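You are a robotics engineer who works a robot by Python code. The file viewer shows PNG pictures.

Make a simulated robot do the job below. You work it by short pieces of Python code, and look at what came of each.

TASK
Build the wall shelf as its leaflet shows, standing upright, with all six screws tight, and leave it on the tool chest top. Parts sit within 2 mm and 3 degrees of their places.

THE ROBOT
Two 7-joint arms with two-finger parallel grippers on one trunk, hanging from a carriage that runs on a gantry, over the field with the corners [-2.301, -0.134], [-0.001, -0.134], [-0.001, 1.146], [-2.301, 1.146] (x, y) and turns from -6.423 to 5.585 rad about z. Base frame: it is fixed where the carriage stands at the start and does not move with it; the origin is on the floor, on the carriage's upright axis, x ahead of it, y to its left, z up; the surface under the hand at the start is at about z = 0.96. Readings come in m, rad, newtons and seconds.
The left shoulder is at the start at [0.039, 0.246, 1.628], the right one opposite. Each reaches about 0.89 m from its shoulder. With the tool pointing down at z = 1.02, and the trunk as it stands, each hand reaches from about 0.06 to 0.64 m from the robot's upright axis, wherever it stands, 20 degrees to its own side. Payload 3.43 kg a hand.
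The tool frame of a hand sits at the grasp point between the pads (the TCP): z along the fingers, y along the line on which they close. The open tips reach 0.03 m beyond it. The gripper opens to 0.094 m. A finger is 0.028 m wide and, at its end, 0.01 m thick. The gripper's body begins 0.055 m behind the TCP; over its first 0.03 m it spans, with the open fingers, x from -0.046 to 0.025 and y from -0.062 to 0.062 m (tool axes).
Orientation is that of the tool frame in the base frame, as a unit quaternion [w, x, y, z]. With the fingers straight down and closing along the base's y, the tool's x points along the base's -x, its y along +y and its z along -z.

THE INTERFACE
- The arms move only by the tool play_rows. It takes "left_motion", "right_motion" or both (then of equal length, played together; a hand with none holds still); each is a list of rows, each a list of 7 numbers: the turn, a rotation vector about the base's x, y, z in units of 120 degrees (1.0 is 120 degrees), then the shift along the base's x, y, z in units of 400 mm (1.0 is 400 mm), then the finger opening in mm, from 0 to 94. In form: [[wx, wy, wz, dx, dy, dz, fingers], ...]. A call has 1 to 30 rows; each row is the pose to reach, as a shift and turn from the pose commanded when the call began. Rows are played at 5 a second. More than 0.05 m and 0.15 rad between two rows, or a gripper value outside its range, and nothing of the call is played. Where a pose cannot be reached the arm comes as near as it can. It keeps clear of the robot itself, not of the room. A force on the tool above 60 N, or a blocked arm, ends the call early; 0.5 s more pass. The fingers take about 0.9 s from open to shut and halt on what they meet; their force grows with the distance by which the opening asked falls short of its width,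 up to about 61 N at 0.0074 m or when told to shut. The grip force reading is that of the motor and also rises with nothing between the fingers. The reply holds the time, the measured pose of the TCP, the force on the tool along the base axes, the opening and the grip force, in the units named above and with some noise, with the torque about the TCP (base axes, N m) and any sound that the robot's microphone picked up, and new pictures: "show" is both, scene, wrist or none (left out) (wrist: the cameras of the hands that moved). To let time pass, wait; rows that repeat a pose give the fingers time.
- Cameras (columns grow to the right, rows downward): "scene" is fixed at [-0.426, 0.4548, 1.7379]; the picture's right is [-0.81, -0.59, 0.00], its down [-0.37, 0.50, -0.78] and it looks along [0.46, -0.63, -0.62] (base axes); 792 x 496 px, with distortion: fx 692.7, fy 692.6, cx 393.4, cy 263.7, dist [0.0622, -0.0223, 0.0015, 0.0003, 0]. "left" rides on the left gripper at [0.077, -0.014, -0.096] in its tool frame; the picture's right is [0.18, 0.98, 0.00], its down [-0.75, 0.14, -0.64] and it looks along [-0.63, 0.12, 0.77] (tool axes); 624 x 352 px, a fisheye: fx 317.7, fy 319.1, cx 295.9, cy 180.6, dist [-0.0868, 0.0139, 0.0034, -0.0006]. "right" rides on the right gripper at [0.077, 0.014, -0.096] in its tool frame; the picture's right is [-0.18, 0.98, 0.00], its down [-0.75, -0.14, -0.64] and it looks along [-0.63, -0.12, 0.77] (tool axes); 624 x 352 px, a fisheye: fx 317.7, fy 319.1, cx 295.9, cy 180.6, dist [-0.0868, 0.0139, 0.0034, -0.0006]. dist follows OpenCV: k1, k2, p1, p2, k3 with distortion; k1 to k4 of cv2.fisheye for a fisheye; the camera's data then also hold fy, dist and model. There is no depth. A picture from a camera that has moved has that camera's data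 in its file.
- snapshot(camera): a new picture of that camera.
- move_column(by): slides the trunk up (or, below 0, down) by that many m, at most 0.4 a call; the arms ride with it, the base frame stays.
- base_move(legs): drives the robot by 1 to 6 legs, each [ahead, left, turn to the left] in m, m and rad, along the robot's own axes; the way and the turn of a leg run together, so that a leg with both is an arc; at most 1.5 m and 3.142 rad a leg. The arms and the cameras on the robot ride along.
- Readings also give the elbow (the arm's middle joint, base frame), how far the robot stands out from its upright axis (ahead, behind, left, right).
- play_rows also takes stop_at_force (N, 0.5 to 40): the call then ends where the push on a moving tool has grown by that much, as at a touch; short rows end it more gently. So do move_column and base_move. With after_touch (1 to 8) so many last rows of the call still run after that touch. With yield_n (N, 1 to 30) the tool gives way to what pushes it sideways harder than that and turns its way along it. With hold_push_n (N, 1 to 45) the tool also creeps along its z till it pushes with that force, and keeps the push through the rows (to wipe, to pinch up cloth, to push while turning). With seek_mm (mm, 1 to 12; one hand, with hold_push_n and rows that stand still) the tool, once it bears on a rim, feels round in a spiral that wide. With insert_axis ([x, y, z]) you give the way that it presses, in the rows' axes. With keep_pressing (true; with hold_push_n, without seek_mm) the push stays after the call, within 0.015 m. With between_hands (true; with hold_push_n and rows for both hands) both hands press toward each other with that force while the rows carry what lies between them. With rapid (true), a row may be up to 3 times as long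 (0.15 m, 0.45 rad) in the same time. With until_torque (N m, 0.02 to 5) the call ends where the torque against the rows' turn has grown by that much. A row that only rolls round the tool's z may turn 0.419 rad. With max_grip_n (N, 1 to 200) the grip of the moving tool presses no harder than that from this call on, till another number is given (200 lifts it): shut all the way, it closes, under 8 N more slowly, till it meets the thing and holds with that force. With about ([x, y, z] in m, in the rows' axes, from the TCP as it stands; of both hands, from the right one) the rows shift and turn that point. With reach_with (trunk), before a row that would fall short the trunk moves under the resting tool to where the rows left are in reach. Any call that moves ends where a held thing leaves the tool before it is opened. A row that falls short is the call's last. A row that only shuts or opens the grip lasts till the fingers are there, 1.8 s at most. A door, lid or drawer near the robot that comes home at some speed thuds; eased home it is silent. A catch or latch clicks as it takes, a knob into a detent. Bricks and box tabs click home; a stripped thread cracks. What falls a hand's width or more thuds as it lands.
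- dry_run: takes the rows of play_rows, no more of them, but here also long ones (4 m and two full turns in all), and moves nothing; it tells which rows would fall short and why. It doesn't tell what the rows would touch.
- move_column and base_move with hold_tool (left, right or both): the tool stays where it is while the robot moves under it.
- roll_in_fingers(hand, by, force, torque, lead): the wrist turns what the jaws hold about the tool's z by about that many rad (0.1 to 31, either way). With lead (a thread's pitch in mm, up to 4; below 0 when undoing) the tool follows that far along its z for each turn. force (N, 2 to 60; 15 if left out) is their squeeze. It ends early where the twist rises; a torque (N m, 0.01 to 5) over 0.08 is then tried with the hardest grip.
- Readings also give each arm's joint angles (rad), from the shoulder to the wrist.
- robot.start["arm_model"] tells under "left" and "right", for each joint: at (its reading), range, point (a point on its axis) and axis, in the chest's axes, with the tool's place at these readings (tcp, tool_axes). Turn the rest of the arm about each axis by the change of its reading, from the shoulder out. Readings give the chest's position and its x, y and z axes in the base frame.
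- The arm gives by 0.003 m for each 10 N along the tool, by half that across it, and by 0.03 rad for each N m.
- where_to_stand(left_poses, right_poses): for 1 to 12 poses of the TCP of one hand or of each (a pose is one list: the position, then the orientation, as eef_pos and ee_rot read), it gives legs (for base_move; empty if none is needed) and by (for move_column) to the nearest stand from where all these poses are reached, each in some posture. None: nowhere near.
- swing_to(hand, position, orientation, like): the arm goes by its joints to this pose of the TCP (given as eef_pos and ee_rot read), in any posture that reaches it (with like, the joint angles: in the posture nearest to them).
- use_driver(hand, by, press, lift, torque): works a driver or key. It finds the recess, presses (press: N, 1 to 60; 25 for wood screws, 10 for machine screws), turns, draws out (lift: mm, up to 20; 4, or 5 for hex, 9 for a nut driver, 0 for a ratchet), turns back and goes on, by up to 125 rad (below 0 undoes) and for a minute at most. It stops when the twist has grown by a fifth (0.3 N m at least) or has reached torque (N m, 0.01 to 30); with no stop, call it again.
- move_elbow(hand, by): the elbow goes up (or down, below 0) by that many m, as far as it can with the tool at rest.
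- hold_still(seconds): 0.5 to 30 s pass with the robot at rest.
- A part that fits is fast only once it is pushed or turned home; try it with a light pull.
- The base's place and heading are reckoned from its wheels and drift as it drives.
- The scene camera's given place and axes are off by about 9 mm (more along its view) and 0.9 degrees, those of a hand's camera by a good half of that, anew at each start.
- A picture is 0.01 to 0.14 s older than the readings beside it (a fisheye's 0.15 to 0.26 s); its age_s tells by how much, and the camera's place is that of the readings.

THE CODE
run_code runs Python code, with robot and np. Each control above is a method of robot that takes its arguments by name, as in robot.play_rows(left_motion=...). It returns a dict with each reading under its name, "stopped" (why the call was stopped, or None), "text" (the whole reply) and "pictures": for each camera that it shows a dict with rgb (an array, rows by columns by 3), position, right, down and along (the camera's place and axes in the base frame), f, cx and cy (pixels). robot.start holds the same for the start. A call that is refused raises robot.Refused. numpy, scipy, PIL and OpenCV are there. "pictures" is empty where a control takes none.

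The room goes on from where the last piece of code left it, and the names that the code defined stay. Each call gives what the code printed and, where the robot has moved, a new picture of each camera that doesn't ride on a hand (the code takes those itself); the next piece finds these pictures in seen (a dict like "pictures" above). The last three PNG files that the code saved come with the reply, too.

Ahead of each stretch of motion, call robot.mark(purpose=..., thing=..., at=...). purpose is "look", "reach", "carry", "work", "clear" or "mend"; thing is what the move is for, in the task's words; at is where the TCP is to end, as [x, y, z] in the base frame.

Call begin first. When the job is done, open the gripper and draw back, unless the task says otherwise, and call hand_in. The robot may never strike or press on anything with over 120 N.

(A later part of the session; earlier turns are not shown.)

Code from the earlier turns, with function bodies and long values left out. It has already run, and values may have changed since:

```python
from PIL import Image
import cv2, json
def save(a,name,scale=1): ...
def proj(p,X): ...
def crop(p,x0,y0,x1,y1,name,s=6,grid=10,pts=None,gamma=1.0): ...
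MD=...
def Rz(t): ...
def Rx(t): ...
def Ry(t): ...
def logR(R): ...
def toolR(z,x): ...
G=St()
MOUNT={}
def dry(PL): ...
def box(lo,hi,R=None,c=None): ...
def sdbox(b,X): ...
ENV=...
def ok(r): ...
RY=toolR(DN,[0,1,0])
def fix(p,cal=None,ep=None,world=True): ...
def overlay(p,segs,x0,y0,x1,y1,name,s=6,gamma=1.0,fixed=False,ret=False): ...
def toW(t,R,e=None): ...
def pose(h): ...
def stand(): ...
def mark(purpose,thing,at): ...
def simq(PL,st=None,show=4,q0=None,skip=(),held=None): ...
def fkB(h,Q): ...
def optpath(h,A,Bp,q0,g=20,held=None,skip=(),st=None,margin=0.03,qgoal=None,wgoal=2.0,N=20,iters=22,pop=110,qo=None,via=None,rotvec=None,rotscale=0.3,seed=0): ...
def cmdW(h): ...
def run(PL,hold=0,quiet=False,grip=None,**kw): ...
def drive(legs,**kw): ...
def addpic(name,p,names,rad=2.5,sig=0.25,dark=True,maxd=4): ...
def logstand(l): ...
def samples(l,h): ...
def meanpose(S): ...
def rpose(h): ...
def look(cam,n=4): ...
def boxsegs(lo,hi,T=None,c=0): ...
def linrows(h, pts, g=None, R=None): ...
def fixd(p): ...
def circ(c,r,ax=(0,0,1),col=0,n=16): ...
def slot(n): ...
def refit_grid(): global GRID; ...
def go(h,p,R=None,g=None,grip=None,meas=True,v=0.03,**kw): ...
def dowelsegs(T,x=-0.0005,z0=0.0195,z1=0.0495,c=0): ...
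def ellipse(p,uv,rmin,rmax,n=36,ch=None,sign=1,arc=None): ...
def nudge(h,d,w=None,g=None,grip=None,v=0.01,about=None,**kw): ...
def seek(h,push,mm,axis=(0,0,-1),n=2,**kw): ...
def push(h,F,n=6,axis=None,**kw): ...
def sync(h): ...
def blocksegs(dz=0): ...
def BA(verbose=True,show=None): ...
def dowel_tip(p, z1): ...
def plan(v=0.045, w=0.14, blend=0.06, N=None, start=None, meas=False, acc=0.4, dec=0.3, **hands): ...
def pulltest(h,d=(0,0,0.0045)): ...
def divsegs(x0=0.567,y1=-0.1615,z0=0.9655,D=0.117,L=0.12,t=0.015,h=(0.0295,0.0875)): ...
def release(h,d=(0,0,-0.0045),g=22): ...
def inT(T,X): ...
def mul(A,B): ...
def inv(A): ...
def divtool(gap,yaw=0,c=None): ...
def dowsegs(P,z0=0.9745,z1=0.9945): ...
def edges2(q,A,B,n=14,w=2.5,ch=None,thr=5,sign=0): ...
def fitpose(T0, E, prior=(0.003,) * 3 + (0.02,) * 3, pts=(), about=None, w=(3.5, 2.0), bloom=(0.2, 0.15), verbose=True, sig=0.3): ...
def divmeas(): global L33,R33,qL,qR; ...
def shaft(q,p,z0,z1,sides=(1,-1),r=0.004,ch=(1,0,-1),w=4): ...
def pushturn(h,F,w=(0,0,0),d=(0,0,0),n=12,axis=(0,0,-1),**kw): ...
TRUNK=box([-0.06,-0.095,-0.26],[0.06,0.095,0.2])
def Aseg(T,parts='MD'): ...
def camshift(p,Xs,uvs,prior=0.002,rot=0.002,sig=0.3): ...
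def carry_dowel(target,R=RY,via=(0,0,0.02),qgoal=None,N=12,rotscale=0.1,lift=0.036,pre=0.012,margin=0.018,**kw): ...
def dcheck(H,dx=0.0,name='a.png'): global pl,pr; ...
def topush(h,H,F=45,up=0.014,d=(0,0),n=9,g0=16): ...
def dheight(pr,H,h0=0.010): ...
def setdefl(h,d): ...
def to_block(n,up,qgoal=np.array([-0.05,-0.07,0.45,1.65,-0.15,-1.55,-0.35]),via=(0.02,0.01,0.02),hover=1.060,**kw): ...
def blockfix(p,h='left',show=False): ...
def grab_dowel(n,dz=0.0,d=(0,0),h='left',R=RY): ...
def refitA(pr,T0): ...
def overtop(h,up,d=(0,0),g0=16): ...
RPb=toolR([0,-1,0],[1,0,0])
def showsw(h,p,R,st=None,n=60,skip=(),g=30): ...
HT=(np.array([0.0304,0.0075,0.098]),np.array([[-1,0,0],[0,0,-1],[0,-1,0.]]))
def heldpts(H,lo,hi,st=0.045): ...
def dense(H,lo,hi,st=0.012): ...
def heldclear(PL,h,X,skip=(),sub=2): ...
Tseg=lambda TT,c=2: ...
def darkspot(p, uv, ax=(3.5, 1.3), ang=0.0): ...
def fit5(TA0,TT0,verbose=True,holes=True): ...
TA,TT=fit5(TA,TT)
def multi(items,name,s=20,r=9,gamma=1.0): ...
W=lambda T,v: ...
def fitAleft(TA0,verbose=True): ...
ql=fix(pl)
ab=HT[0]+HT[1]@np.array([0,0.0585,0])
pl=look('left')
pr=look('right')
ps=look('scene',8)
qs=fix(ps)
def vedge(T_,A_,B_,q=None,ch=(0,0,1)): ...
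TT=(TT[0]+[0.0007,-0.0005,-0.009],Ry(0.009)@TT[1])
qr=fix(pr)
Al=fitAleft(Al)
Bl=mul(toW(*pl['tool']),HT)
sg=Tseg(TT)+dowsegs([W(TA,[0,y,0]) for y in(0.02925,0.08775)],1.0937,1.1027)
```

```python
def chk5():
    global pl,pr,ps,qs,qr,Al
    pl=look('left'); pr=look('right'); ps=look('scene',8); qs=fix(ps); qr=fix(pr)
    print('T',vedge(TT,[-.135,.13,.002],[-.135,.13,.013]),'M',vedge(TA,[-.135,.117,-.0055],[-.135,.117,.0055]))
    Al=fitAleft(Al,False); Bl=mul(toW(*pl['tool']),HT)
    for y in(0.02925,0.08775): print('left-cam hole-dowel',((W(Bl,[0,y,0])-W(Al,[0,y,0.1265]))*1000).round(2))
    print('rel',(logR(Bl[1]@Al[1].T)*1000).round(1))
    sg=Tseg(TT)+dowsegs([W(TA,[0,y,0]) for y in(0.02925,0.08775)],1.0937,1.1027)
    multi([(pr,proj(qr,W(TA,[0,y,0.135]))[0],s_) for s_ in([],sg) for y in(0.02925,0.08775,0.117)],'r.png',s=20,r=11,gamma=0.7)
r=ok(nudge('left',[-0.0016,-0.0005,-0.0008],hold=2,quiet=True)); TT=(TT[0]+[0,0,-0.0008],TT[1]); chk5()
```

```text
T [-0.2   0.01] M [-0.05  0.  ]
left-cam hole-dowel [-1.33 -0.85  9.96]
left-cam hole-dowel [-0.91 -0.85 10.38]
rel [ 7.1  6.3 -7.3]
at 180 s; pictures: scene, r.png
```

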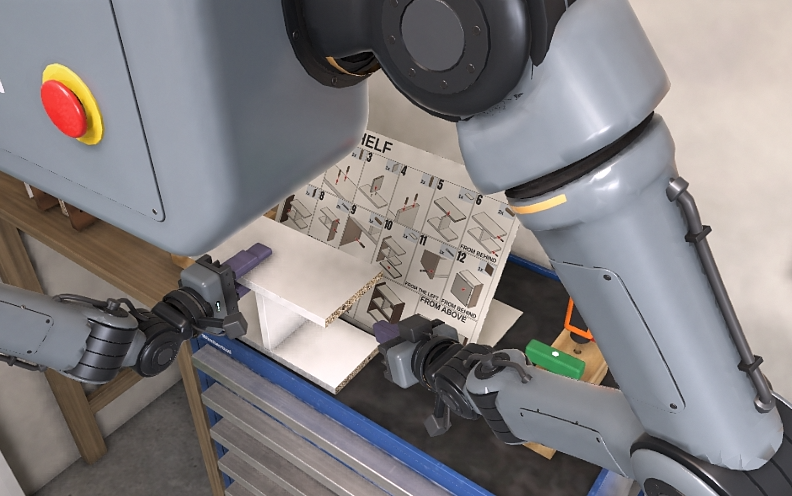

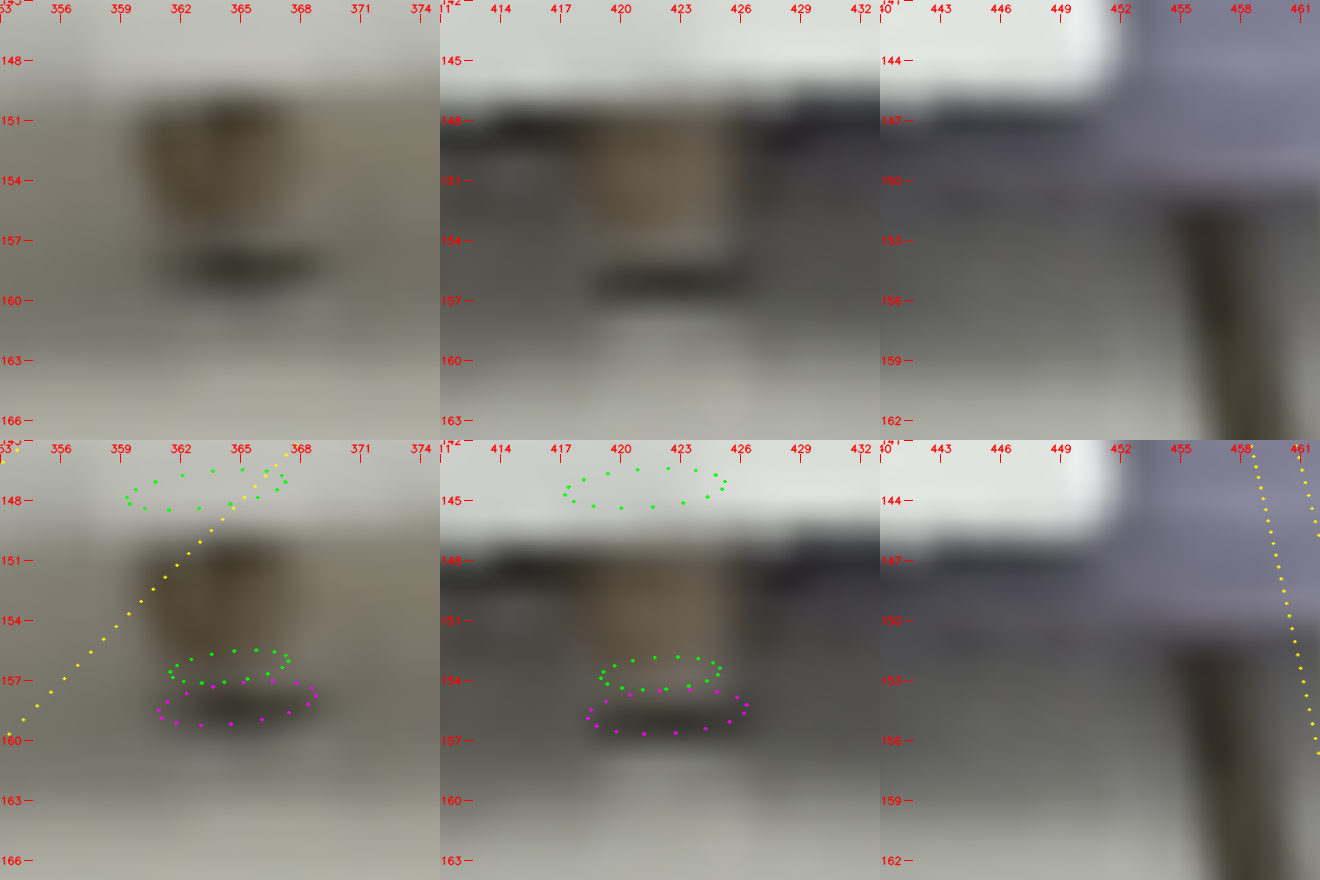

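```python
p0,_=cmdW('left'); mark('work','top board',p0+[0,0,-0.006]); z0=pose('left')[0]
r=run(linrows('left',[(p0+[0.0002,0,-0.010],0.0015)]),stop_at_force=8); print(pose('left')[0]-z0)
chk5()
```

```text
t 182.2 stopped: stopped in row 7 (left hand): the force on the tool changed by as much as was asked; the commanded pose now lies on the row's line, as far along as the tool got
  > left joints allow a turn about the tool's z of: [5.236, -1.571]
  > stops so far: 1
  > stopped in row 7 (left hand): the force on the tool changed by as much as was asked; the commanded pose now lies on the row's line, as far along as the tool got
  left p [0.1948, -0.0666, 1.1058] F [-0.2, -0.7, -4.5] T [-0.11, -0.2, -0.04] open 0.0193 gf 61.5 q [-0.794, 0.093, -0.264, 1.628, 0.293, 0.742, 1.649] el [0.2574, 0.3595, 1.3698]
  pose left [ 0.1953 -0.0677  1.1059] err [0. 0. 0. 0. 0. 0.]
[ 0.0015 -0.0006 -0.0069]
T [-0.14  0.01] M [ 0.05 -0.  ]
left-cam hole-dowel [ 0.52 -1.77  3.55]
left-cam hole-dowel [ 0.94 -1.77  3.37]
rel [-3.   2.2 -7.1]
at 182 s; pictures: scene, r.png
```

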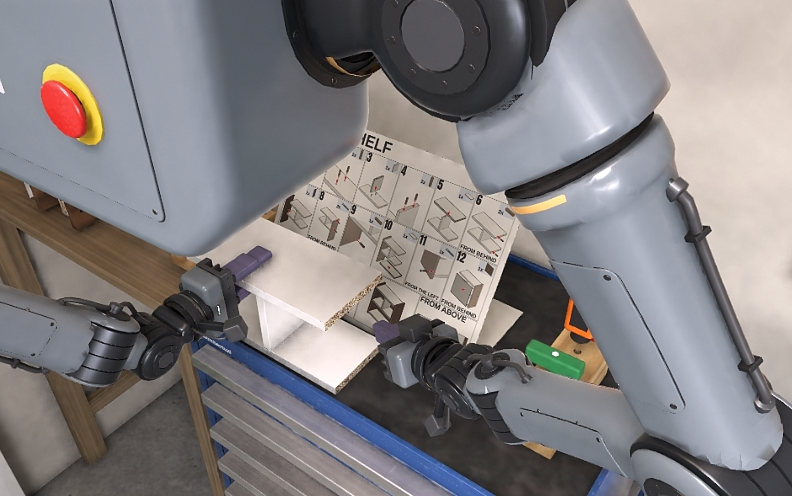

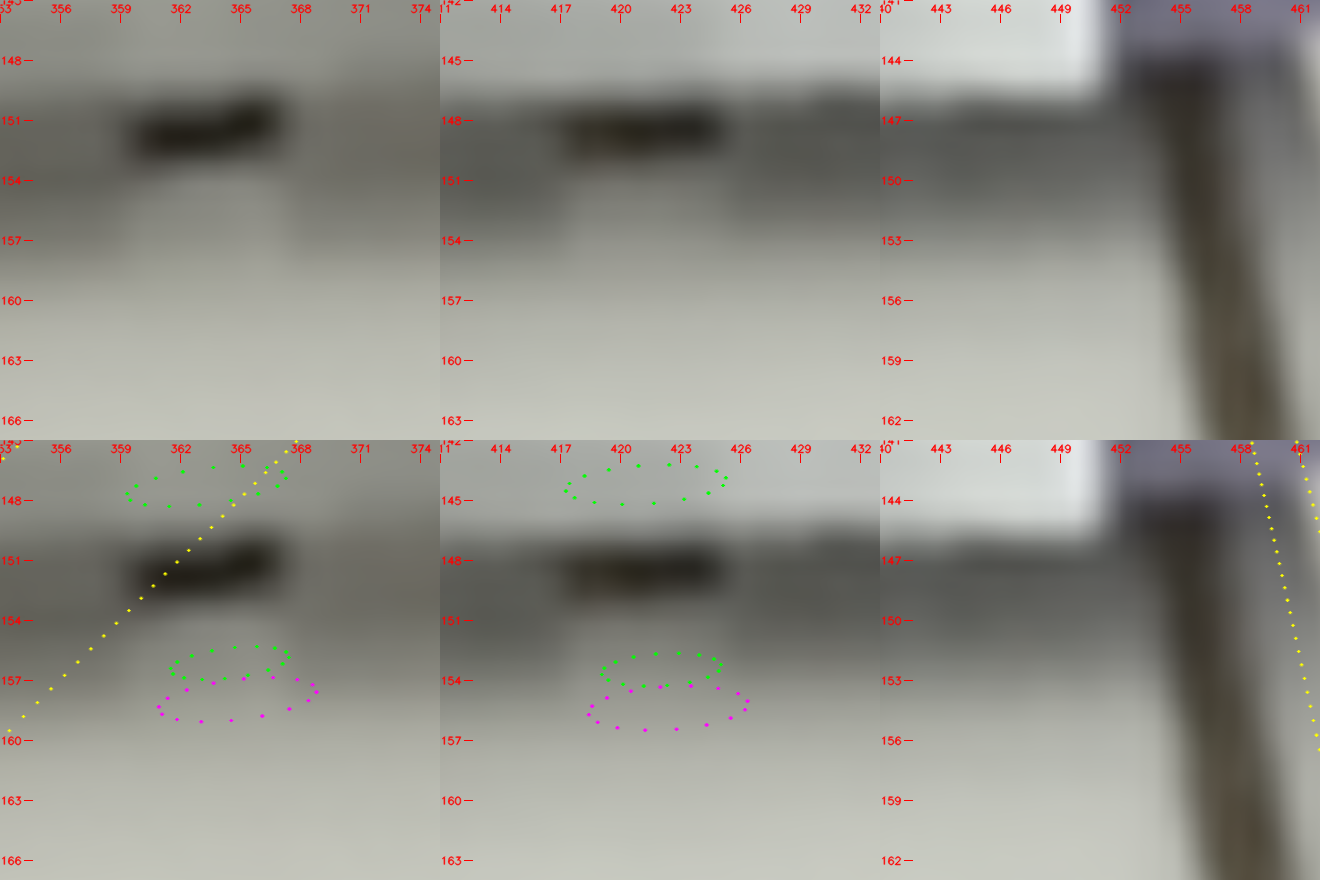

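```python
print(TRUNK); print(MD['left']['rng'].round(2).tolist(), MD['right']['rng'].round(2).tolist()); print(stand())
```

```text
(array([ 0.  ,  0.  , -0.03]), array([[1., 0., 0.],
       [0., 1., 0.],
       [0., 0., 1.]]), array([0.06 , 0.095, 0.23 ]))
[[-1.15, 2.97], [-0.4, 2.57], [-2.57, 2.57], [0.03, 2.51], [-1.47, 1.47], [-2.01, 2.01], [-3.0, 3.0]] [[-1.15, 2.97], [-0.4, 2.57], [-2.57, 2.57], [0.03, 2.51], [-1.47, 1.47], [-2.01, 2.01], [-3.0, 3.0]]
(np.float64(-0.005770733126127748), np.float64(0.16834396560198903), np.float64(-1.5331964148738384), 1.6288)
at 182 s; pictures: none, as the robot has not moved
```

```python
def ikB(h,Pc,Rc,Q,it=30):
    lo,hi=MD[h]['rng'].T; Q=Q.copy()
    for k in range(it+1):
        t,R,pts,axs=fkB(h,Q); D=Rc@R.transpose(0,2,1); w=np.stack([D[:,2,1]-D[:,1,2],D[:,0,2]-D[:,2,0],D[:,1,0]-D[:,0,1]],1)/2; sn=np.linalg.norm(w,axis=1); an=np.arctan2(sn,(np.trace(D,axis1=1,axis2=2)-1)/2); w=w*(an/np.maximum(sn,1e-9))[:,None]
        e=np.concatenate([Pc-t,0.3*w],1)
        if k==it: break
        Jt=np.concatenate([np.cross(axs,t[:,None]-pts),0.3*axs],2); A=Jt.transpose(0,2,1)@Jt+1e-4*np.eye(6)
        dq=(Jt@np.linalg.solve(A,e[...,None]))[...,0]; dq*=np.minimum(1,0.4/np.maximum(np.abs(dq).max(1,keepdims=True),1e-9)); Q=np.clip(Q+dq,lo,hi)
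    return Q,np.linalg.norm(e,axis=1),pts,t,R
def bestq(h,p,Rs,st,n=60,seed=0,all_=False):
    rg=np.random.default_rng(seed); Rb=Rz(st[2]); o=np.array([st[0],st[1],st[3]]); Rs=np.array(Rs).reshape(-1,3,3); lo,hi=MD[h]['rng'].T
    Rc=np.repeat(Rb.T@Rs,n,0); Pc=np.tile((np.array(p)-o)@Rb,(len(Rc),1)); Q=(np.array([0.5,0.7,0,1.3,0,0,0])+rg.normal(size=(len(Rc),7))*[0.8,0.6,1.2,0.4,0.6,1,1.5]).clip(lo,hi)
    Q,e,pts,t,R=ikB(h,Pc,Rc,Q); mg=np.minimum(Q-lo,hi-Q).min(1)
    cam=t+R@(MOUNT[h][0]+[0.008,0,-0.01]); a=pts[:,3]; b=pts[:,4]-a; ss=np.clip(((cam-a)*b).sum(1)/(b*b).sum(1),0,1); cg=np.linalg.norm(a+ss[:,None]*b-cam,axis=1)
    X=np.concatenate([a[:,None]+np.linspace(0,1,4)[None,:,None]*b[:,None],(t[:,None]+np.einsum('bij,kj->bki',R,np.array([[0,0,-0.05],[0,0,-0.11],[0,0,-0.19]])))],1); dt=sdbox(TRUNK,X.reshape(-1,3)).reshape(len(Q),-1).min(1)-0.085
    sc=np.where((e<0.001)&(cg>0.072)&(dt>0.01),mg,-1); i=np.argmax(sc)
    if all_: return Q,sc,pts,cg
    return sc[i],Q[i],i//n,pts[i,3]@Rb.T+o
YAWS=[toolR([0,0,-1],[np.cos(a),np.sin(a),0]) for a in np.radians([0,90,180,270])]
st0=(0,0,0,1.6288)
for z in(1.04,1.17,1.28,1.40,1.46):
    print('z',z,' rows: ahead .2...7; cols: left -0.2..0.6')
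    for a in np.arange(0.2,0.75,0.1):
        print('  %.1f '%a+' '.join('%5.2f'%bestq('left',[a,l,z],YAWS,st0,n=25)[0] for l in np.arange(-0.2,0.65,0.1)))
```

```text
z 1.04  rows: ahead .2...7; cols: left -0.2..0.6
  0.2  0.10  0.42  0.54  0.62  0.56  0.56  0.64  0.80  1.00
  0.3  0.05  0.31  0.48  0.56  0.60  0.69  0.72  0.76  0.82
  0.4 -1.00  0.22  0.41  0.52  0.56  0.63  0.60  0.66  0.69
  0.5 -1.00 -1.00  0.31  0.50  0.56  0.60  0.63  0.73 -1.00
  0.6 -1.00 -1.00 -1.00  0.14  0.43  0.49 -1.00 -1.00 -1.00
  0.7 -1.00 -1.00 -1.00 -1.00 -1.00 -1.00 -1.00 -1.00 -1.00
z 1.17  rows: ahead .2...7; cols: left -0.2..0.6
  0.2 -1.00  0.12  0.34  0.26  0.15  0.17  0.27  0.44  0.70
  0.3 -1.00  0.20  0.39  0.31  0.35  0.37  0.41  0.50  0.53
  0.4 -1.00  0.23  0.35  0.26  0.36  0.45  0.42  0.40  0.44
  0.5 -1.00  0.11  0.32  0.29  0.36  0.42  0.48  0.41  0.48
  0.6 -1.00 -1.00  0.20  0.38  0.37  0.40  0.48  0.56 -1.00
  0.7 -1.00 -1.00 -1.00 -1.00 -1.00 -1.00 -1.00 -1.00 -1.00
z 1.28  rows: ahead .2...7; cols: left -0.2..0.6
  0.2 -1.00  0.13  0.22 -1.00 -1.00 -1.00  0.01  0.23  0.51
  0.3 -1.00  0.21  0.42  0.23  0.13  0.14  0.25  0.43  0.61
  0.4 -1.00  0.22  0.44  0.35  0.28  0.25  0.29  0.39  0.40
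  0.5 -1.00  0.18  0.37  0.28  0.23  0.27  0.28  0.40  0.38
  0.6 -1.00 -1.00  0.24  0.23  0.22  0.26  0.32  0.31  0.42
  0.7 -1.00 -1.00 -1.00  0.25  0.41  0.43  0.39 -1.00 -1.00
z 1.4  rows: ahead .2...7; cols: left -0.2..0.6
  0.2 -1.00  0.17  0.09 -1.00 -1.00 -1.00 -1.00  0.11  0.41
  0.3  0.00  0.27  0.31  0.11 -1.00 -1.00  0.10  0.33  0.48
  0.4 -1.00  0.27  0.48  0.39  0.33  0.30  0.40  0.38  0.37
  0.5 -1.00  0.17  0.42  0.38  0.29  0.15  0.28  0.31  0.29
  0.6 -1.00 -1.00  0.25  0.23  0.15  0.10  0.18  0.27  0.25
  0.7 -1.00 -1.00 -1.00  0.24  0.17  0.20  0.29 -1.00 -1.00
z 1.46  rows: ahead .2...7; cols: left -0.2..0.6
  0.2 -1.00  0.23  0.09 -1.00 -1.00 -1.00 -1.00  0.11  0.39
  0.3  0.02  0.30  0.31  0.10 -1.00 -1.00  0.12  0.32  0.56
  0.4 -1.00  0.27  0.43  0.33  0.23  0.28  0.34  0.27  0.51
  0.5 -1.00  0.18  0.33  0.33  0.31  0.23  0.17  0.25  0.30
  0.6 -1.00 -1.00  0.23  0.26  0.18  0.05  0.24  0.08  0.11
  0.7 -1.00 -1.00 -1.00  0.14  0.02  0.07  0.19 -1.00 -1.00
at 182 s; pictures: none, as the robot has not moved
```

```python
import itertools,time
t0=time.time()
from scipy.interpolate import RegularGridInterpolator as RGI
AA=np.arange(-0.1,0.76,0.05); LL=np.arange(-0.3,0.76,0.05); MAP={}
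for z in(1.04,1.18,1.29,1.45):
    MAP[z]=RGI((AA,LL),np.array([[max(-0.2,bestq('left',[a,l,z],YAWS,st0,n=12)[0]) for l in LL] for a in AA]),bounds_error=False,fill_value=-0.2)
    print(z,time.time()-t0)
def mgn(h,p,st):
    d=Rz(st[2])[:2,:2].T@(np.array(p[:2])-st[:2]); return float(MAP[p[2]]([d[0],d[1]*(1 if h=='left' else -1)])[0])
def search(T,n=6):
    out=[]
    for x,y,th in itertools.product(np.arange(-0.3,0.01,0.03),np.arange(0.0,0.42,0.03),np.arange(-2.0,0.01,0.1)):
        m=[mgn(h,p,np.array([x,y,th])) for h,p in T]; out.append((min(m),x,y,th,m))
    out.sort(key=lambda o:-o[0])
    for o in out[:n]: print('  ',np.round(o[:4],2),np.round(o[4],2))
for xc in(0.17,0.10):
    print('W',xc); search([('right',(x,-0.135,1.45)) for x in(xc-0.134,xc,xc+0.134)]+[('right',(0.42,-0.16,1.18)),('right',(0.42,-0.28,1.18))],3)
for xc in(0.0,0.05,0.10):
    print('Z',xc); search([('right',(x,-0.135,1.45)) for x in(xc-0.134,xc,xc+0.134)]+[('right',(-0.23,-0.26,1.18))]+[('left',(x,y,1.29)) for x in(xc-0.134,xc+0.134) for y in(-0.135,-0.08)]+[('left',(0.45,-0.16,1.04)),('left',(0.42,-0.28,1.04))],3)
```

```text
1.04 15.454605340957642
1.18 29.338311195373535
1.29 40.457096338272095
1.45 51.47061729431152
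W 0.17
   [ 0.13 -0.03  0.39 -0.4 ] [0.13 0.28 0.21 0.45 0.14]
   [ 0.11 -0.12  0.39  0.  ] [0.11 0.34 0.24 0.48 0.18]
   [ 0.1  -0.09  0.39 -0.1 ] [0.1  0.31 0.22 0.45 0.14]
W 0.1
   [ 0.04 -0.    0.39 -0.4 ] [0.04 0.18 0.29 0.38 0.43]
   [ 0.03 -0.03  0.39 -0.3 ] [0.03 0.18 0.26 0.4  0.13]
   [ 0.03 -0.09  0.39 -0.2 ] [0.05 0.23 0.23 0.48 0.03]
Z 0.0
   [ 0.17 -0.    0.24 -1.6 ] [0.31 0.42 0.17 0.45 0.18 0.17 0.31 0.2  0.59 0.67]
   [ 0.16 -0.03  0.24 -1.5 ] [0.26 0.43 0.18 0.45 0.16 0.16 0.32 0.25 0.61 0.65]
   [ 0.15 -0.    0.27 -1.6 ] [0.37 0.42 0.15 0.43 0.18 0.18 0.31 0.29 0.6  0.66]
Z 0.05
   [ 0.15 -0.06  0.21 -1.3 ] [0.15 0.42 0.16 0.44 0.19 0.21 0.32 0.27 0.62 0.45]
   [ 0.14 -0.03  0.24 -1.4 ] [0.26 0.42 0.14 0.45 0.2  0.21 0.31 0.29 0.61 0.42]
   [ 0.14 -0.03  0.21 -1.4 ] [0.17 0.41 0.14 0.44 0.21 0.2  0.3  0.2  0.59 0.56]
Z 0.1
   [ 0.15 -0.    0.24 -1.3 ] [0.21 0.44 0.19 0.45 0.15 0.18 0.33 0.31 0.59 0.3 ]
   [ 0.13 -0.    0.21 -1.3 ] [0.13 0.43 0.19 0.46 0.17 0.18 0.33 0.27 0.58 0.51]
   [ 0.12 -0.03  0.21 -1.2 ] [0.12 0.43 0.2  0.45 0.16 0.18 0.34 0.31 0.58 0.21]
at 182 s; pictures: none, as the robot has not moved
```

```python
def lsq(h,p,R,st=None,n=150,k=8):
    st=st or stand(); Q,sc,pts,cg=bestq(h,p,[R],st,n=n,all_=True); out=[]
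    for i in np.argsort(-sc):
        if sc[i]<0.02 or len(out)>=k: break
        if not any(np.abs(Q[i]-o).max()<0.35 for o in out): out.append(Q[i]); print('   ',Q[i].round(2),'mg %.2f cg %.3f'%(sc[i],cg[i]),'el',(Rz(st[2])@pts[i,3]+[st[0],st[1],st[3]]).round(2))
    return out
RU=toolR([0,-1,0],[0,0,1]); RD=toolR([0,-1,0],[0,0,-1])
print('T grip end'); lsq('left',[0.094,-0.0885,1.067],RU)
print('T grip end high'); lsq('left',[0.12,-0.0885,1.12],RU)
print('D grip end'); lsq('left',[0.02,-0.07,1.095],Ry(np.pi/2)@toolR([0,-np.cos(0.2),-np.sin(0.2)],[0,0,-1]))
for x in(-0.04,0.094):
    for a,R in zip((0,90,180,270),YAWS):
        print('insert',x,a); lsq('left',[x,-0.08,1.283],R,k=3)
```

```text
T grip end
    [-0.41  0.12 -0.9   1.2   1.09  0.61 -2.68] mg 0.33 cg 0.158 el [0.25 0.26 1.31]
    [-0.67 -0.23 -0.1   1.37 -0.15  0.84  2.78] mg 0.17 cg 0.139 el [0.15 0.32 1.35]
    [-0.55  0.03 -0.61  1.3   0.71  0.76 -2.93] mg 0.08 cg 0.146 el [0.23 0.29 1.33]
T grip end high
    [-0.41  0.32 -1.05  1.5   1.18  0.43 -2.74] mg 0.27 cg 0.167 el [0.32 0.26 1.32]
    [-0.81 -0.21 -0.1   1.63 -0.16  0.71  2.82] mg 0.18 cg 0.148 el [0.16 0.35 1.38]
    [-0.61  0.19 -0.71  1.58  0.79  0.6  -2.94] mg 0.07 cg 0.156 el [0.28 0.31 1.34]
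D grip end
    [-0.44  0.16 -0.99  1.35  0.9   0.61  1.82] mg 0.56 cg 0.168 el [0.26 0.27 1.32]
    [-0.59  0.07 -0.71  1.42  0.52  0.72  1.58] mg 0.47 cg 0.170 el [0.24 0.31 1.33]
    [-0.69 -0.06 -0.46  1.45  0.13  0.77  1.33] mg 0.35 cg 0.175 el [0.2  0.33 1.35]
    [-0.73 -0.19 -0.25  1.45 -0.23  0.76  1.11] mg 0.22 cg 0.181 el [0.16 0.33 1.36]
    [-0.24  0.21 -1.35  1.25  1.27  0.39  2.04] mg 0.20 cg 0.172 el [0.28 0.21 1.3 ]
insert -0.04 0
    [ 1.75 -0.11 -1.97  2.1  -1.12 -0.05  2.12] mg 0.29 cg 0.185 el [ 0.19 -0.19  1.68]
insert -0.04 90
    [ 2.2  -0.38 -2.26  2.14 -0.51  0.1  -2.4 ] mg 0.02 cg 0.181 el [ 0.1  -0.13  1.79]
insert -0.04 180
    [ 1.78 -0.13 -2.    2.1  -1.08 -0.03 -1.01] mg 0.28 cg 0.183 el [ 0.18 -0.19  1.69]
    [ 2.1  -0.31 -2.2   2.13 -0.65  0.07 -0.88] mg 0.10 cg 0.185 el [ 0.13 -0.15  1.77]
    [ 1.47 -0.03 -1.77  2.06 -1.44 -0.18 -1.09] mg 0.02 cg 0.179 el [ 0.21 -0.2   1.59]
insert -0.04 270
    [ 1.79 -0.13 -2.    2.1  -1.07 -0.03  0.56] mg 0.27 cg 0.183 el [ 0.18 -0.19  1.69]
    [ 1.49 -0.03 -1.78  2.06 -1.43 -0.17  0.48] mg 0.04 cg 0.177 el [ 0.21 -0.2   1.59]
insert 0.094 0
    [ 1.84  0.24 -2.16  2.4  -1.02 -0.18  1.99] mg 0.11 cg 0.187 el [ 0.31 -0.19  1.7 ]
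    [ 2.25 -0.18 -2.54  2.42 -0.36 -0.12  2.1 ] mg 0.03 cg 0.186 el [ 0.18 -0.14  1.82]
insert 0.094 90
    [ 2.19 -0.08 -2.48  2.42 -0.49 -0.12 -2.63] mg 0.09 cg 0.187 el [ 0.21 -0.15  1.8 ]
    [ 1.52  0.38 -1.85  2.38 -1.39 -0.25 -2.77] mg 0.07 cg 0.190 el [ 0.35 -0.18  1.6 ]
insert 0.094 180
    [ 1.73  0.31 -2.05  2.4  -1.16 -0.2  -1.17] mg 0.12 cg 0.179 el [ 0.33 -0.19  1.67]
    [ 2.09  0.03 -2.39  2.41 -0.65 -0.14 -1.09] mg 0.10 cg 0.180 el [ 0.24 -0.17  1.78]
insert 0.094 270
    [ 1.65  0.34 -1.97  2.39 -1.26 -0.22  0.39] mg 0.12 cg 0.176 el [ 0.34 -0.19  1.64]
    [ 1.97  0.14 -2.28  2.41 -0.84 -0.16  0.45] mg 0.10 cg 0.178 el [ 0.28 -0.18  1.74]
at 182 s; pictures: none, as the robot has not moved
```

```python
RT=lambda a: Rx(-np.radians(a))@RY
print(RT(45).round(2))
for st in[stand(),(0,0.26,-1.55,1.6288)]:
  print('STAND',np.round(st,2))
  for a in(30,45,60):
    R=RT(a); tip=np.array([0.011,0,0.027])
    for nm,c in[('block',[0.423,-0.22,1.011]),('M',[-0.04,-0.08,1.255]),('T',[0.094,-0.08,1.255]),('T2',[0.2,-0.08,1.255])]:
        print(a,nm); lsq('left',np.array(c)-R@tip,R,st,k=2,n=100)
```

```text
[[ 0.    1.    0.  ]
 [ 0.71  0.   -0.71]
 [-0.71  0.   -0.71]]
STAND [-0.01  0.17 -1.53  1.63]
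30 block
    [-0.24  0.86 -0.34  1.6  -0.35 -0.51  1.02] mg 0.91 cg 0.172 el [0.49 0.17 1.4 ]
    [-0.03  1.05 -0.75  1.61 -0.22 -0.46  1.26] mg 0.90 cg 0.177 el [0.53 0.13 1.44]
30 M
30 T
30 T2
45 block
    [ 0.23  1.13 -1.37  1.58  0.39 -0.35  1.3 ] mg 0.94 cg 0.180 el [0.54 0.1  1.46]
    [-0.04  1.07 -0.97  1.58  0.28 -0.32  1.16] mg 0.93 cg 0.179 el [0.53 0.14 1.44]
45 M
45 T
45 T2
60 block
    [-0.23  0.9  -0.8   1.44  0.54 -0.05  0.97] mg 0.92 cg 0.183 el [0.49 0.18 1.4 ]
    [-0.01  0.98 -1.18  1.42  0.7  -0.13  1.13] mg 0.76 cg 0.182 el [0.51 0.14 1.42]
60 M
60 T
60 T2
STAND [ 0.    0.26 -1.55  1.63]
30 block
    [ 0.33  0.96 -0.97  1.39 -0.34 -0.42  1.35] mg 1.12 cg 0.180 el [0.51 0.14 1.43]
    [ 0.61  1.02 -1.4   1.4  -0.24 -0.37  1.55] mg 1.12 cg 0.183 el [0.52 0.11 1.46]
30 M
    [ 0.46  0.23 -1.29  2.12  0.01 -1.87  1.27] mg 0.14 cg 0.122 el [0.3  0.07 1.33]
    [ 0.61  0.25 -1.48  2.12  0.38 -1.88  1.11] mg 0.13 cg 0.113 el [0.31 0.03 1.36]
30 T
    [-0.21 -0.04 -0.31  2.36 -1.21 -1.81  1.39] mg 0.15 cg 0.121 el [0.22 0.27 1.29]
    [ 0.94  0.6  -1.91  2.37  1.13 -1.8   0.72] mg 0.14 cg 0.097 el [ 0.42 -0.    1.45]
30 T2
    [ 0.6   0.9  -1.62  2.48  1.44 -1.61  0.15] mg 0.03 cg 0.085 el [0.49 0.1  1.43]
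    [ 0.28  0.88 -1.24  2.49  1.15 -1.59  0.19] mg 0.02 cg 0.088 el [0.49 0.15 1.4 ]
45 block
    [ 0.38  1.01 -1.31  1.41  0.19 -0.33  1.35] mg 1.11 cg 0.181 el [0.52 0.15 1.44]
    [ 0.15  0.95 -0.94  1.41  0.09 -0.31  1.17] mg 1.10 cg 0.179 el [0.51 0.18 1.42]
45 M
    [ 0.85  0.27 -1.75  2.14  0.05 -1.85  1.68] mg 0.15 cg 0.143 el [ 0.31 -0.02  1.4 ]
    [ 0.69  0.27 -1.55  2.14 -0.32 -1.86  1.84] mg 0.15 cg 0.149 el [0.31 0.01 1.37]
45 T
    [ 0.13  0.44 -0.8   2.38 -1.33 -1.77  2.18] mg 0.13 cg 0.164 el [0.37 0.17 1.32]
    [ 0.37  0.63 -1.11  2.4  -0.91 -1.72  2.08] mg 0.11 cg 0.164 el [0.43 0.11 1.36]
45 T2
60 block
    [-0.02  0.81 -0.8   1.3   0.39 -0.08  0.98] mg 1.08 cg 0.182 el [0.48 0.21 1.38]
    [-0.16  0.67 -0.44  1.32  0.19 -0.02  0.75] mg 0.99 cg 0.183 el [0.45 0.24 1.35]
60 M
    [ 1.12  0.11 -2.1   2.1   0.01 -1.95  2.08] mg 0.05 cg 0.153 el [ 0.26 -0.07  1.47]
    [ 1.26  0.   -2.28  2.09  0.39 -1.97  1.92] mg 0.04 cg 0.147 el [ 0.23 -0.09  1.5 ]
60 T
    [ 1.4   0.33 -2.42  2.37 -0.05 -1.88  2.39] mg 0.13 cg 0.165 el [ 0.34 -0.09  1.55]
    [ 1.18  0.49 -2.13  2.36 -0.49 -1.89  2.51] mg 0.12 cg 0.167 el [ 0.39 -0.05  1.49]
60 T2
    [-0.1   0.82 -1.26  2.45  1.36 -0.66 -0.04] mg 0.06 cg 0.151 el [0.47 0.25 1.38]
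    [-0.42  0.69 -0.89  2.46  1.09 -0.62 -0.08] mg 0.05 cg 0.153 el [0.44 0.32 1.37]
at 182 s; pictures: none, as the robot has not moved
```

```python
for y in(0.32,0.38,0.44):
    st=(0,y,-1.55,1.6288); print('STAND',y)
    for nm,h,p,R in[('block2','left',[0.42,-0.19,1.04],RY),('block5','left',[0.42,-0.28,1.04],RY),('ins0','left',[0.0,-0.08,1.283],RY),('ins.13','left',[0.134,-0.08,1.283],RY),('ins.27','left',[0.27,-0.08,1.283],RY),('side','left',[0.05,-0.065,1.25],RPb)]:
        print(' ',nm); lsq(h,p,R,st,k=3,n=100)
```

```text
STAND 0.32
  block2
    [ 0.41  0.3   0.16  0.87 -0.75 -1.26  0.43] mg 0.70 cg 0.118 el [0.36 0.13 1.35]
    [ 0.37  0.2   0.27  0.97 -0.41 -1.36  0.05] mg 0.60 cg 0.102 el [0.33 0.14 1.33]
    [ 0.36  0.13  0.3   1.   -0.05 -1.39 -0.3 ] mg 0.53 cg 0.099 el [0.3  0.14 1.33]
  block5
  ins0
  ins.13
    [ 1.48  0.56 -1.71  1.96 -1.42 -0.15  2.95] mg 0.04 cg 0.188 el [ 0.41 -0.01  1.6 ]
  ins.27
    [ 1.56  0.93 -1.82  2.04 -1.34 -0.12  2.64] mg 0.13 cg 0.187 el [0.51 0.06 1.62]
    [-1.06  2.47  0.58  2.09 -0.83  0.06  2.79] mg 0.09 cg 0.181 el [0.45 0.04 1.74]
  side
    [-0.31  0.17 -0.93  1.86  0.91  0.14 -1.64] mg 0.56 cg 0.184 el [0.28 0.37 1.3 ]
    [-0.01  0.3  -1.3   1.8   1.29 -0.05 -1.49] mg 0.18 cg 0.180 el [0.32 0.28 1.3 ]
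STAND 0.38
  block2
    [ 0.64  0.17  0.24  0.57  0.02 -1.23 -0.34] mg 0.53 cg 0.112 el [0.32 0.12 1.38]
    [ 0.66  0.26  0.11  0.5  -0.35 -1.18  0.06] mg 0.47 cg 0.116 el [0.34 0.12 1.39]
    [ 0.71  0.11  0.36  0.49  0.38 -1.17 -0.72] mg 0.45 cg 0.123 el [0.3  0.11 1.39]
  block5
  ins0
    [ 1.55  0.12 -1.8   1.51 -1.34 -0.    2.94] mg 0.06 cg 0.184 el [0.26 0.01 1.62]
  ins.13
    [ 1.47  0.5  -1.68  1.73 -1.43 -0.11  2.77] mg 0.04 cg 0.187 el [0.39 0.04 1.59]
  ins.27
    [ 1.54  0.83 -1.78  1.8  -1.35 -0.07  2.52] mg 0.12 cg 0.186 el [0.48 0.1  1.62]
    [-1.12  2.54  0.63  1.87 -0.83  0.17  2.71] mg 0.02 cg 0.177 el [0.43 0.08 1.73]
  side
    [-0.16  0.14 -0.9   1.76  0.89  0.04 -1.57] mg 0.55 cg 0.184 el [0.27 0.38 1.29]
    [ 0.12  0.28 -1.27  1.7   1.24 -0.15 -1.41] mg 0.23 cg 0.180 el [0.31 0.3  1.3 ]
    [ 1.38 -0.01 -2.54  1.81 -0.3  -1.97  1.26] mg 0.03 cg 0.116 el [0.23 0.02 1.54]
STAND 0.44
  block2
  block5
  ins0
    [ 1.49  0.05 -1.71  1.19 -1.41 -0.02  2.7 ] mg 0.06 cg 0.184 el [0.24 0.07 1.6 ]
  ins.13
    [ 1.47  0.41 -1.67  1.45 -1.42 -0.07  2.59] mg 0.04 cg 0.185 el [0.36 0.09 1.59]
  ins.27
    [ 1.53  0.71 -1.75  1.53 -1.36 -0.03  2.37] mg 0.11 cg 0.183 el [0.45 0.13 1.61]
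  side
    [ 0.03  0.15 -0.94  1.62  0.92 -0.06 -1.46] mg 0.55 cg 0.183 el [0.27 0.38 1.29]
    [-0.18 -0.07 -0.59  1.67  0.55  0.1  -1.7 ] mg 0.33 cg 0.184 el [0.21 0.44 1.29]
    [ 0.32  0.27 -1.36  1.56  1.24 -0.29 -1.26] mg 0.22 cg 0.176 el [0.31 0.3  1.31]
at 182 s; pictures: none, as the robot has not moved
```

```python
def fam(h,p,R,st,n=120):
    Q,sc,pts,cg=bestq(h,p,[R],st,n=n,all_=True); out=''
    for nm,m in(('down',pts[:,3,2]+st[3]<1.47),('up',pts[:,3,2]+st[3]>=1.47)):
        s_=np.where(m,sc,-1); i=np.argmax(s_)
        if s_[i]>0.02: out+=' %s %.2f cg%.3f %s'%(nm,s_[i],cg[i],Q[i].round(1))
    return out
for y in(0.28,0.34,0.40):
    st=(0,y,-1.55,1.6288); print('STAND',y)
    for nm,p in[('blk2',[0.42,-0.19,1.04]),('blk4',[0.42,-0.25,1.04]),('i0',[0.0,-0.08,1.283]),('i13',[0.134,-0.08,1.283]),('i27',[0.27,-0.08,1.283])]:
        for a in(0,2,3): print(' ',nm,a*90,fam('left',p,YAWS[a],st))
```

```text
STAND 0.28
  blk2 0  down 0.61 cg0.126 [ 0.3  0.3  0.3  1.1 -0.9 -1.3 -1.1] up 0.61 cg0.184 [ 1.1  0.8 -2.   1.1 -0.8  0.   0.4]
  blk2 180  down 0.61 cg0.169 [ 0.3  0.2  0.3  1.1 -0.7 -1.4  1.8] up 0.28 cg0.182 [ 1.2 -0.1  2.1  1.   0.9 -0.1 -1. ]
  blk2 270  down 0.49 cg0.181 [ 0.9  0.8 -1.5  1.  -1.  -0.2 -1.4] up 0.64 cg0.184 [ 1.1  0.8 -1.9  1.1 -0.8 -0.  -1.2]
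  blk4 0  down 0.71 cg0.135 [ 0.5  0.3  0.1  0.7 -0.7 -1.2 -1.1] up 0.59 cg0.189 [ 1.1  0.5 -2.   0.7 -0.9  0.2  0.3]
  blk4 180  down 0.71 cg0.180 [ 0.5  0.3  0.1  0.7 -0.7 -1.2  2. ] up 0.39 cg0.188 [ 1.2  0.   2.2  0.6  0.9  0.2 -0.9]
  blk4 270  down 0.56 cg0.186 [ 0.6  0.4 -0.2  0.6 -0.9 -1.  -2.4] up 0.60 cg0.186 [ 1.1  0.5 -2.   0.7 -0.9  0.2 -1.3]
  i0 0  up 0.42 cg0.183 [ 1.8  0.1 -2.1  1.9 -1.   0.1  1.8]
  i0 180  up 0.42 cg0.185 [ 1.9  0.  -2.1  1.9 -0.9  0.1 -1.3]
  i0 270  up 0.36 cg0.187 [ 1.9 -0.  -2.2  1.9 -0.9  0.1  0.3]
  i13 0  up 0.33 cg0.184 [ 1.9  0.4 -2.2  2.1 -1.  -0.   1.6]
  i13 180  up 0.37 cg0.183 [ 1.9  0.4 -2.2  2.1 -1.  -0.  -1.5]
  i13 270  up 0.33 cg0.181 [ 1.8  0.5 -2.1  2.1 -1.1 -0.1 -0. ]
  i27 0  up 0.24 cg0.181 [ 1.7  1.  -2.1  2.2 -1.2 -0.1  1.2]
  i27 180  up 0.30 cg0.184 [ 1.9  0.9 -2.3  2.2 -1.1 -0.1 -1.9]
  i27 270  up 0.32 cg0.180 [ 1.8  0.9 -2.2  2.2 -1.1 -0.1 -0.4]
STAND 0.34
  blk2 0  down 0.71 cg0.135 [ 0.5  0.3  0.1  0.7 -0.7 -1.2 -1.1] up 0.59 cg0.189 [ 1.1  0.5 -2.   0.7 -0.9  0.2  0.3]
  blk2 180  down 0.71 cg0.180 [ 0.5  0.3  0.1  0.7 -0.7 -1.2  2. ] up 0.39 cg0.188 [ 1.2  0.   2.2  0.6  0.9  0.2 -0.9]
  blk2 270  down 0.56 cg0.186 [ 0.6  0.4 -0.2  0.6 -0.9 -1.  -2.4] up 0.60 cg0.186 [ 1.1  0.5 -2.   0.7 -0.9  0.2 -1.3]
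  blk4 0 
  blk4 180 
  blk4 270 
  i0 0  up 0.45 cg0.182 [ 1.8  0.  -2.1  1.7 -1.   0.2  1.6]
  i0 180  up 0.43 cg0.184 [ 1.8  0.1 -2.1  1.7 -1.   0.1 -1.5]
  i0 270  up 0.37 cg0.187 [ 1.8  0.1 -2.   1.7 -1.1  0.1  0. ]
  i13 0  up 0.33 cg0.183 [ 1.9  0.4 -2.2  2.  -1.   0.1  1.5]
  i13 180  up 0.32 cg0.184 [ 1.9  0.4 -2.2  2.  -1.   0.1 -1.7]
  i13 270  up 0.40 cg0.185 [ 1.8  0.4 -2.1  1.9 -1.1  0.  -0.1]
  i27 0  up 0.25 cg0.182 [ 1.7  0.9 -2.   2.  -1.2 -0.   1.1]
  i27 180  up 0.26 cg0.184 [ 1.7  0.9 -2.1  2.  -1.2 -0.  -2.1]
  i27 270  up 0.36 cg0.184 [ 1.8  0.8 -2.2  2.  -1.1  0.  -0.5]
STAND 0.4
  blk2 0 
  blk2 180 
  blk2 270 
  blk4 0 
  blk4 180 
  blk4 270 
  i0 0  up 0.42 cg0.182 [ 1.8  0.  -2.1  1.5 -1.   0.2  1.5]
  i0 180  up 0.41 cg0.183 [ 1.8  0.  -2.1  1.5 -1.   0.3 -1.7]
  i0 270  up 0.41 cg0.191 [ 1.8  0.  -2.1  1.5 -1.   0.3 -0.1]
  i13 0  up 0.33 cg0.183 [ 1.9  0.3 -2.2  1.7 -1.   0.2  1.3]
  i13 180  up 0.36 cg0.182 [ 1.8  0.4 -2.2  1.7 -1.   0.2 -1.8]
  i13 270  up 0.35 cg0.189 [ 1.8  0.4 -2.2  1.7 -1.   0.2 -0.3]
  i27 0  up 0.25 cg0.184 [ 1.7  0.8 -2.   1.7 -1.2  0.   0.9]
  i27 180  up 0.27 cg0.183 [ 1.7  0.8 -2.   1.7 -1.2  0.  -2.2]
  i27 270  up 0.36 cg0.187 [ 1.8  0.7 -2.2  1.8 -1.1  0.1 -0.6]
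at 182 s; pictures: none, as the robot has not moved
```

```python
ENV['top']=box([0.030,-0.167,1.094],[0.304,-0.034,1.114]); G.held['left']=None
Rpr=toolR([0.25,0,-0.968],[-1,0,0]); pp=np.array([0.170,-0.120,1.113+0.032+0.006])
sync('right'); pR,RR=cmdW('right'); qR=np.array(G.r['right_joint angles'])
pre=pp+[0,0,0.012]
mid=optpath('right',(pR,RR),(pre,Rpr),qR,0,None,margin=0.025,qgoal=np.array([0.7,-0.05,-1.35,1.45,-1.2,-0.9,1.1]),wgoal=0.5,N=14,via=(-0.04,0,0.06),rotscale=0.2)
pL,RL=cmdW('left')
PL=plan(right=mid[:-1]+[mid[-1]+(0,0.01),(pp,Rpr)]); n=len(PL['right'][1])
PL['left']=((pL,RL,0),[(pL+np.array([0,0,-0.002])*min(1,max(0,(i-4)/3)),RL,32) for i in range(n)])
simq(PL,show=2); dry(PL)
```

```text
opt cost 3.17 min clear 0.025 q end [ 0.83 -0.07 -1.46  1.46 -1.31 -0.72  1.33]
right
  1 [-0.028 -0.125  1.101] e0.000 mg0.73 [ 0.15  0.78 -1.17  1.78 -0.21  0.05  0.41] el[-0.47  0.06  1.37] top 0.022 oth0.16 cg0.185 
  3 [-0.003 -0.145  1.161] e0.000 mg0.60 [ 0.41  0.75 -1.16  1.91 -0.62 -0.16  0.67] el[-0.46 -0.01  1.39] top 0.025 oth0.17 cg0.179 
  5 [ 0.064 -0.146  1.179] e0.000 mg0.48 [ 0.64  0.47 -1.23  1.83 -0.99 -0.39  0.98] el[-0.37 -0.08  1.38] top 0.031 oth0.12 cg0.175 
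  7 [ 0.13  -0.133  1.174] e0.000 mg0.23 [ 0.78  0.14 -1.35  1.64 -1.24 -0.6   1.23] el[-0.26 -0.13  1.39] top 0.026 oth0.06 cg0.171 
  9 [ 0.17  -0.12   1.159] e0.000 mg0.16 [ 0.82 -0.07 -1.45  1.46 -1.3  -0.73  1.32] el[-0.19 -0.13  1.4 ] top 0.012 oth0.03 cg0.167 
  10 [ 0.17  -0.12   1.151] e0.000 mg0.19 [ 0.81 -0.07 -1.47  1.44 -1.28 -0.73  1.29] el[-0.19 -0.12  1.4 ] top 0.004 oth0.02 cg0.168 
left
  1 [ 0.195 -0.068  1.106] e0.000 mg0.36 [-0.79  0.09 -0.26  1.62  0.29  0.75  1.65] el[0.26 0.36 1.37] top 0.004 oth0.18 cg0.167 
  3 [ 0.195 -0.068  1.106] e0.000 mg0.36 [-0.79  0.09 -0.26  1.62  0.29  0.75  1.65] el[0.26 0.36 1.37] top 0.004 oth0.17 cg0.167 
  5 [ 0.195 -0.068  1.105] e0.000 mg0.36 [-0.79  0.09 -0.26  1.62  0.29  0.75  1.65] el[0.26 0.36 1.37] top 0.005 oth0.11 cg0.167 
  7 [ 0.195 -0.068  1.104] e0.000 mg0.36 [-0.79  0.09 -0.26  1.61  0.29  0.75  1.65] el[0.26 0.36 1.37] dow 0.005 oth0.06 cg0.167 
  9 [ 0.195 -0.068  1.104] e0.000 mg0.36 [-0.79  0.09 -0.26  1.61  0.29  0.75  1.65] el[0.26 0.36 1.37] dow 0.005 oth0.04 cg0.167 
  10 [ 0.195 -0.068  1.104] e0.000 mg0.36 [-0.79  0.09 -0.26  1.61  0.29  0.75  1.65] el[0.26 0.36 1.37] dow 0.005 oth0.04 cg0.167 
11 rows; dry: every row is in reach
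at 182 s; pictures: scene
```

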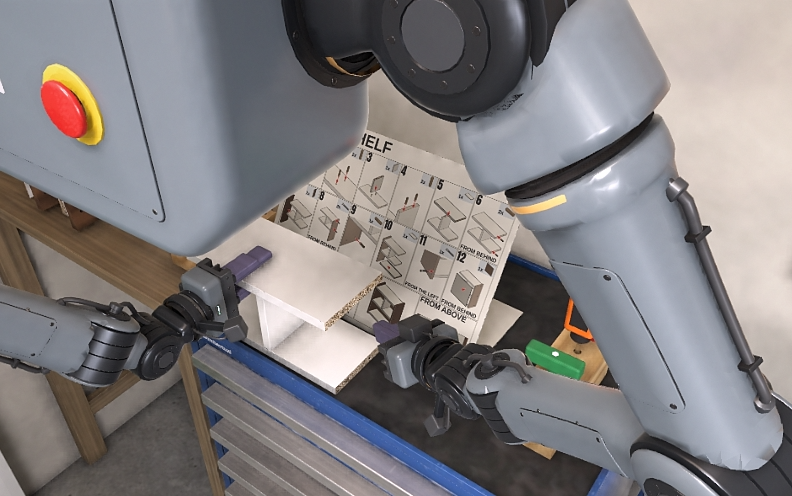

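```python
pp=np.array([0.170,-0.123,1.151])
PL2=plan(right=mid[:-1]+[(pp+[0,0,0.012],Rpr,0,0.01),(pp,Rpr)],N=n); PL2['left']=PL['left']; assert len(PL2['right'][1])==n
mark('work','top board',pp-[0,0,0.010])
r=ok(run(PL2,hold=1)); print('right above',pose('right')[0])
pl=look('left'); pr=look('right'); save(pr['rgb'],'r.png',2); crop(pl,320,40,460,200,'l.png',6)
```

```text
t 185.0 stopped: None
  > left joints allow a turn about the tool's z of: [5.236, -1.571]
  > right joints allow a turn about the tool's z of: [2.094, -4.887]
  > stops so far: 1
  right p [0.1701, -0.1223, 1.1533] F [0.0, 0.0, 0.7] T [0.0, -0.02, 0.02] open 0.0001 gf 45.0 q [0.866, -0.07, -1.515, 1.45, -1.255, -0.677, 1.333] el [-0.1864, -0.1374, 1.4149]
  left p [0.1964, -0.0685, 1.1041] F [-0.3, 0.4, -0.7] T [0.02, -0.01, 0.02] open 0.0323 gf 0.0 q [-0.792, 0.093, -0.262, 1.625, 0.291, 0.738, 1.653] el [0.2546, 0.3595, 1.368]
  pose right [ 0.1703 -0.1219  1.1535] err [ 0.3  1.1  2.5 -1.  -0.2 -2.9]
  pose left [ 0.1962 -0.0681  1.1044] err [ 0.9 -0.4  0.4  3.4  3.4 -1.5]
right above [ 0.1703 -0.1219  1.1535]
at 185 s; pictures: scene, r.png, l.png
```

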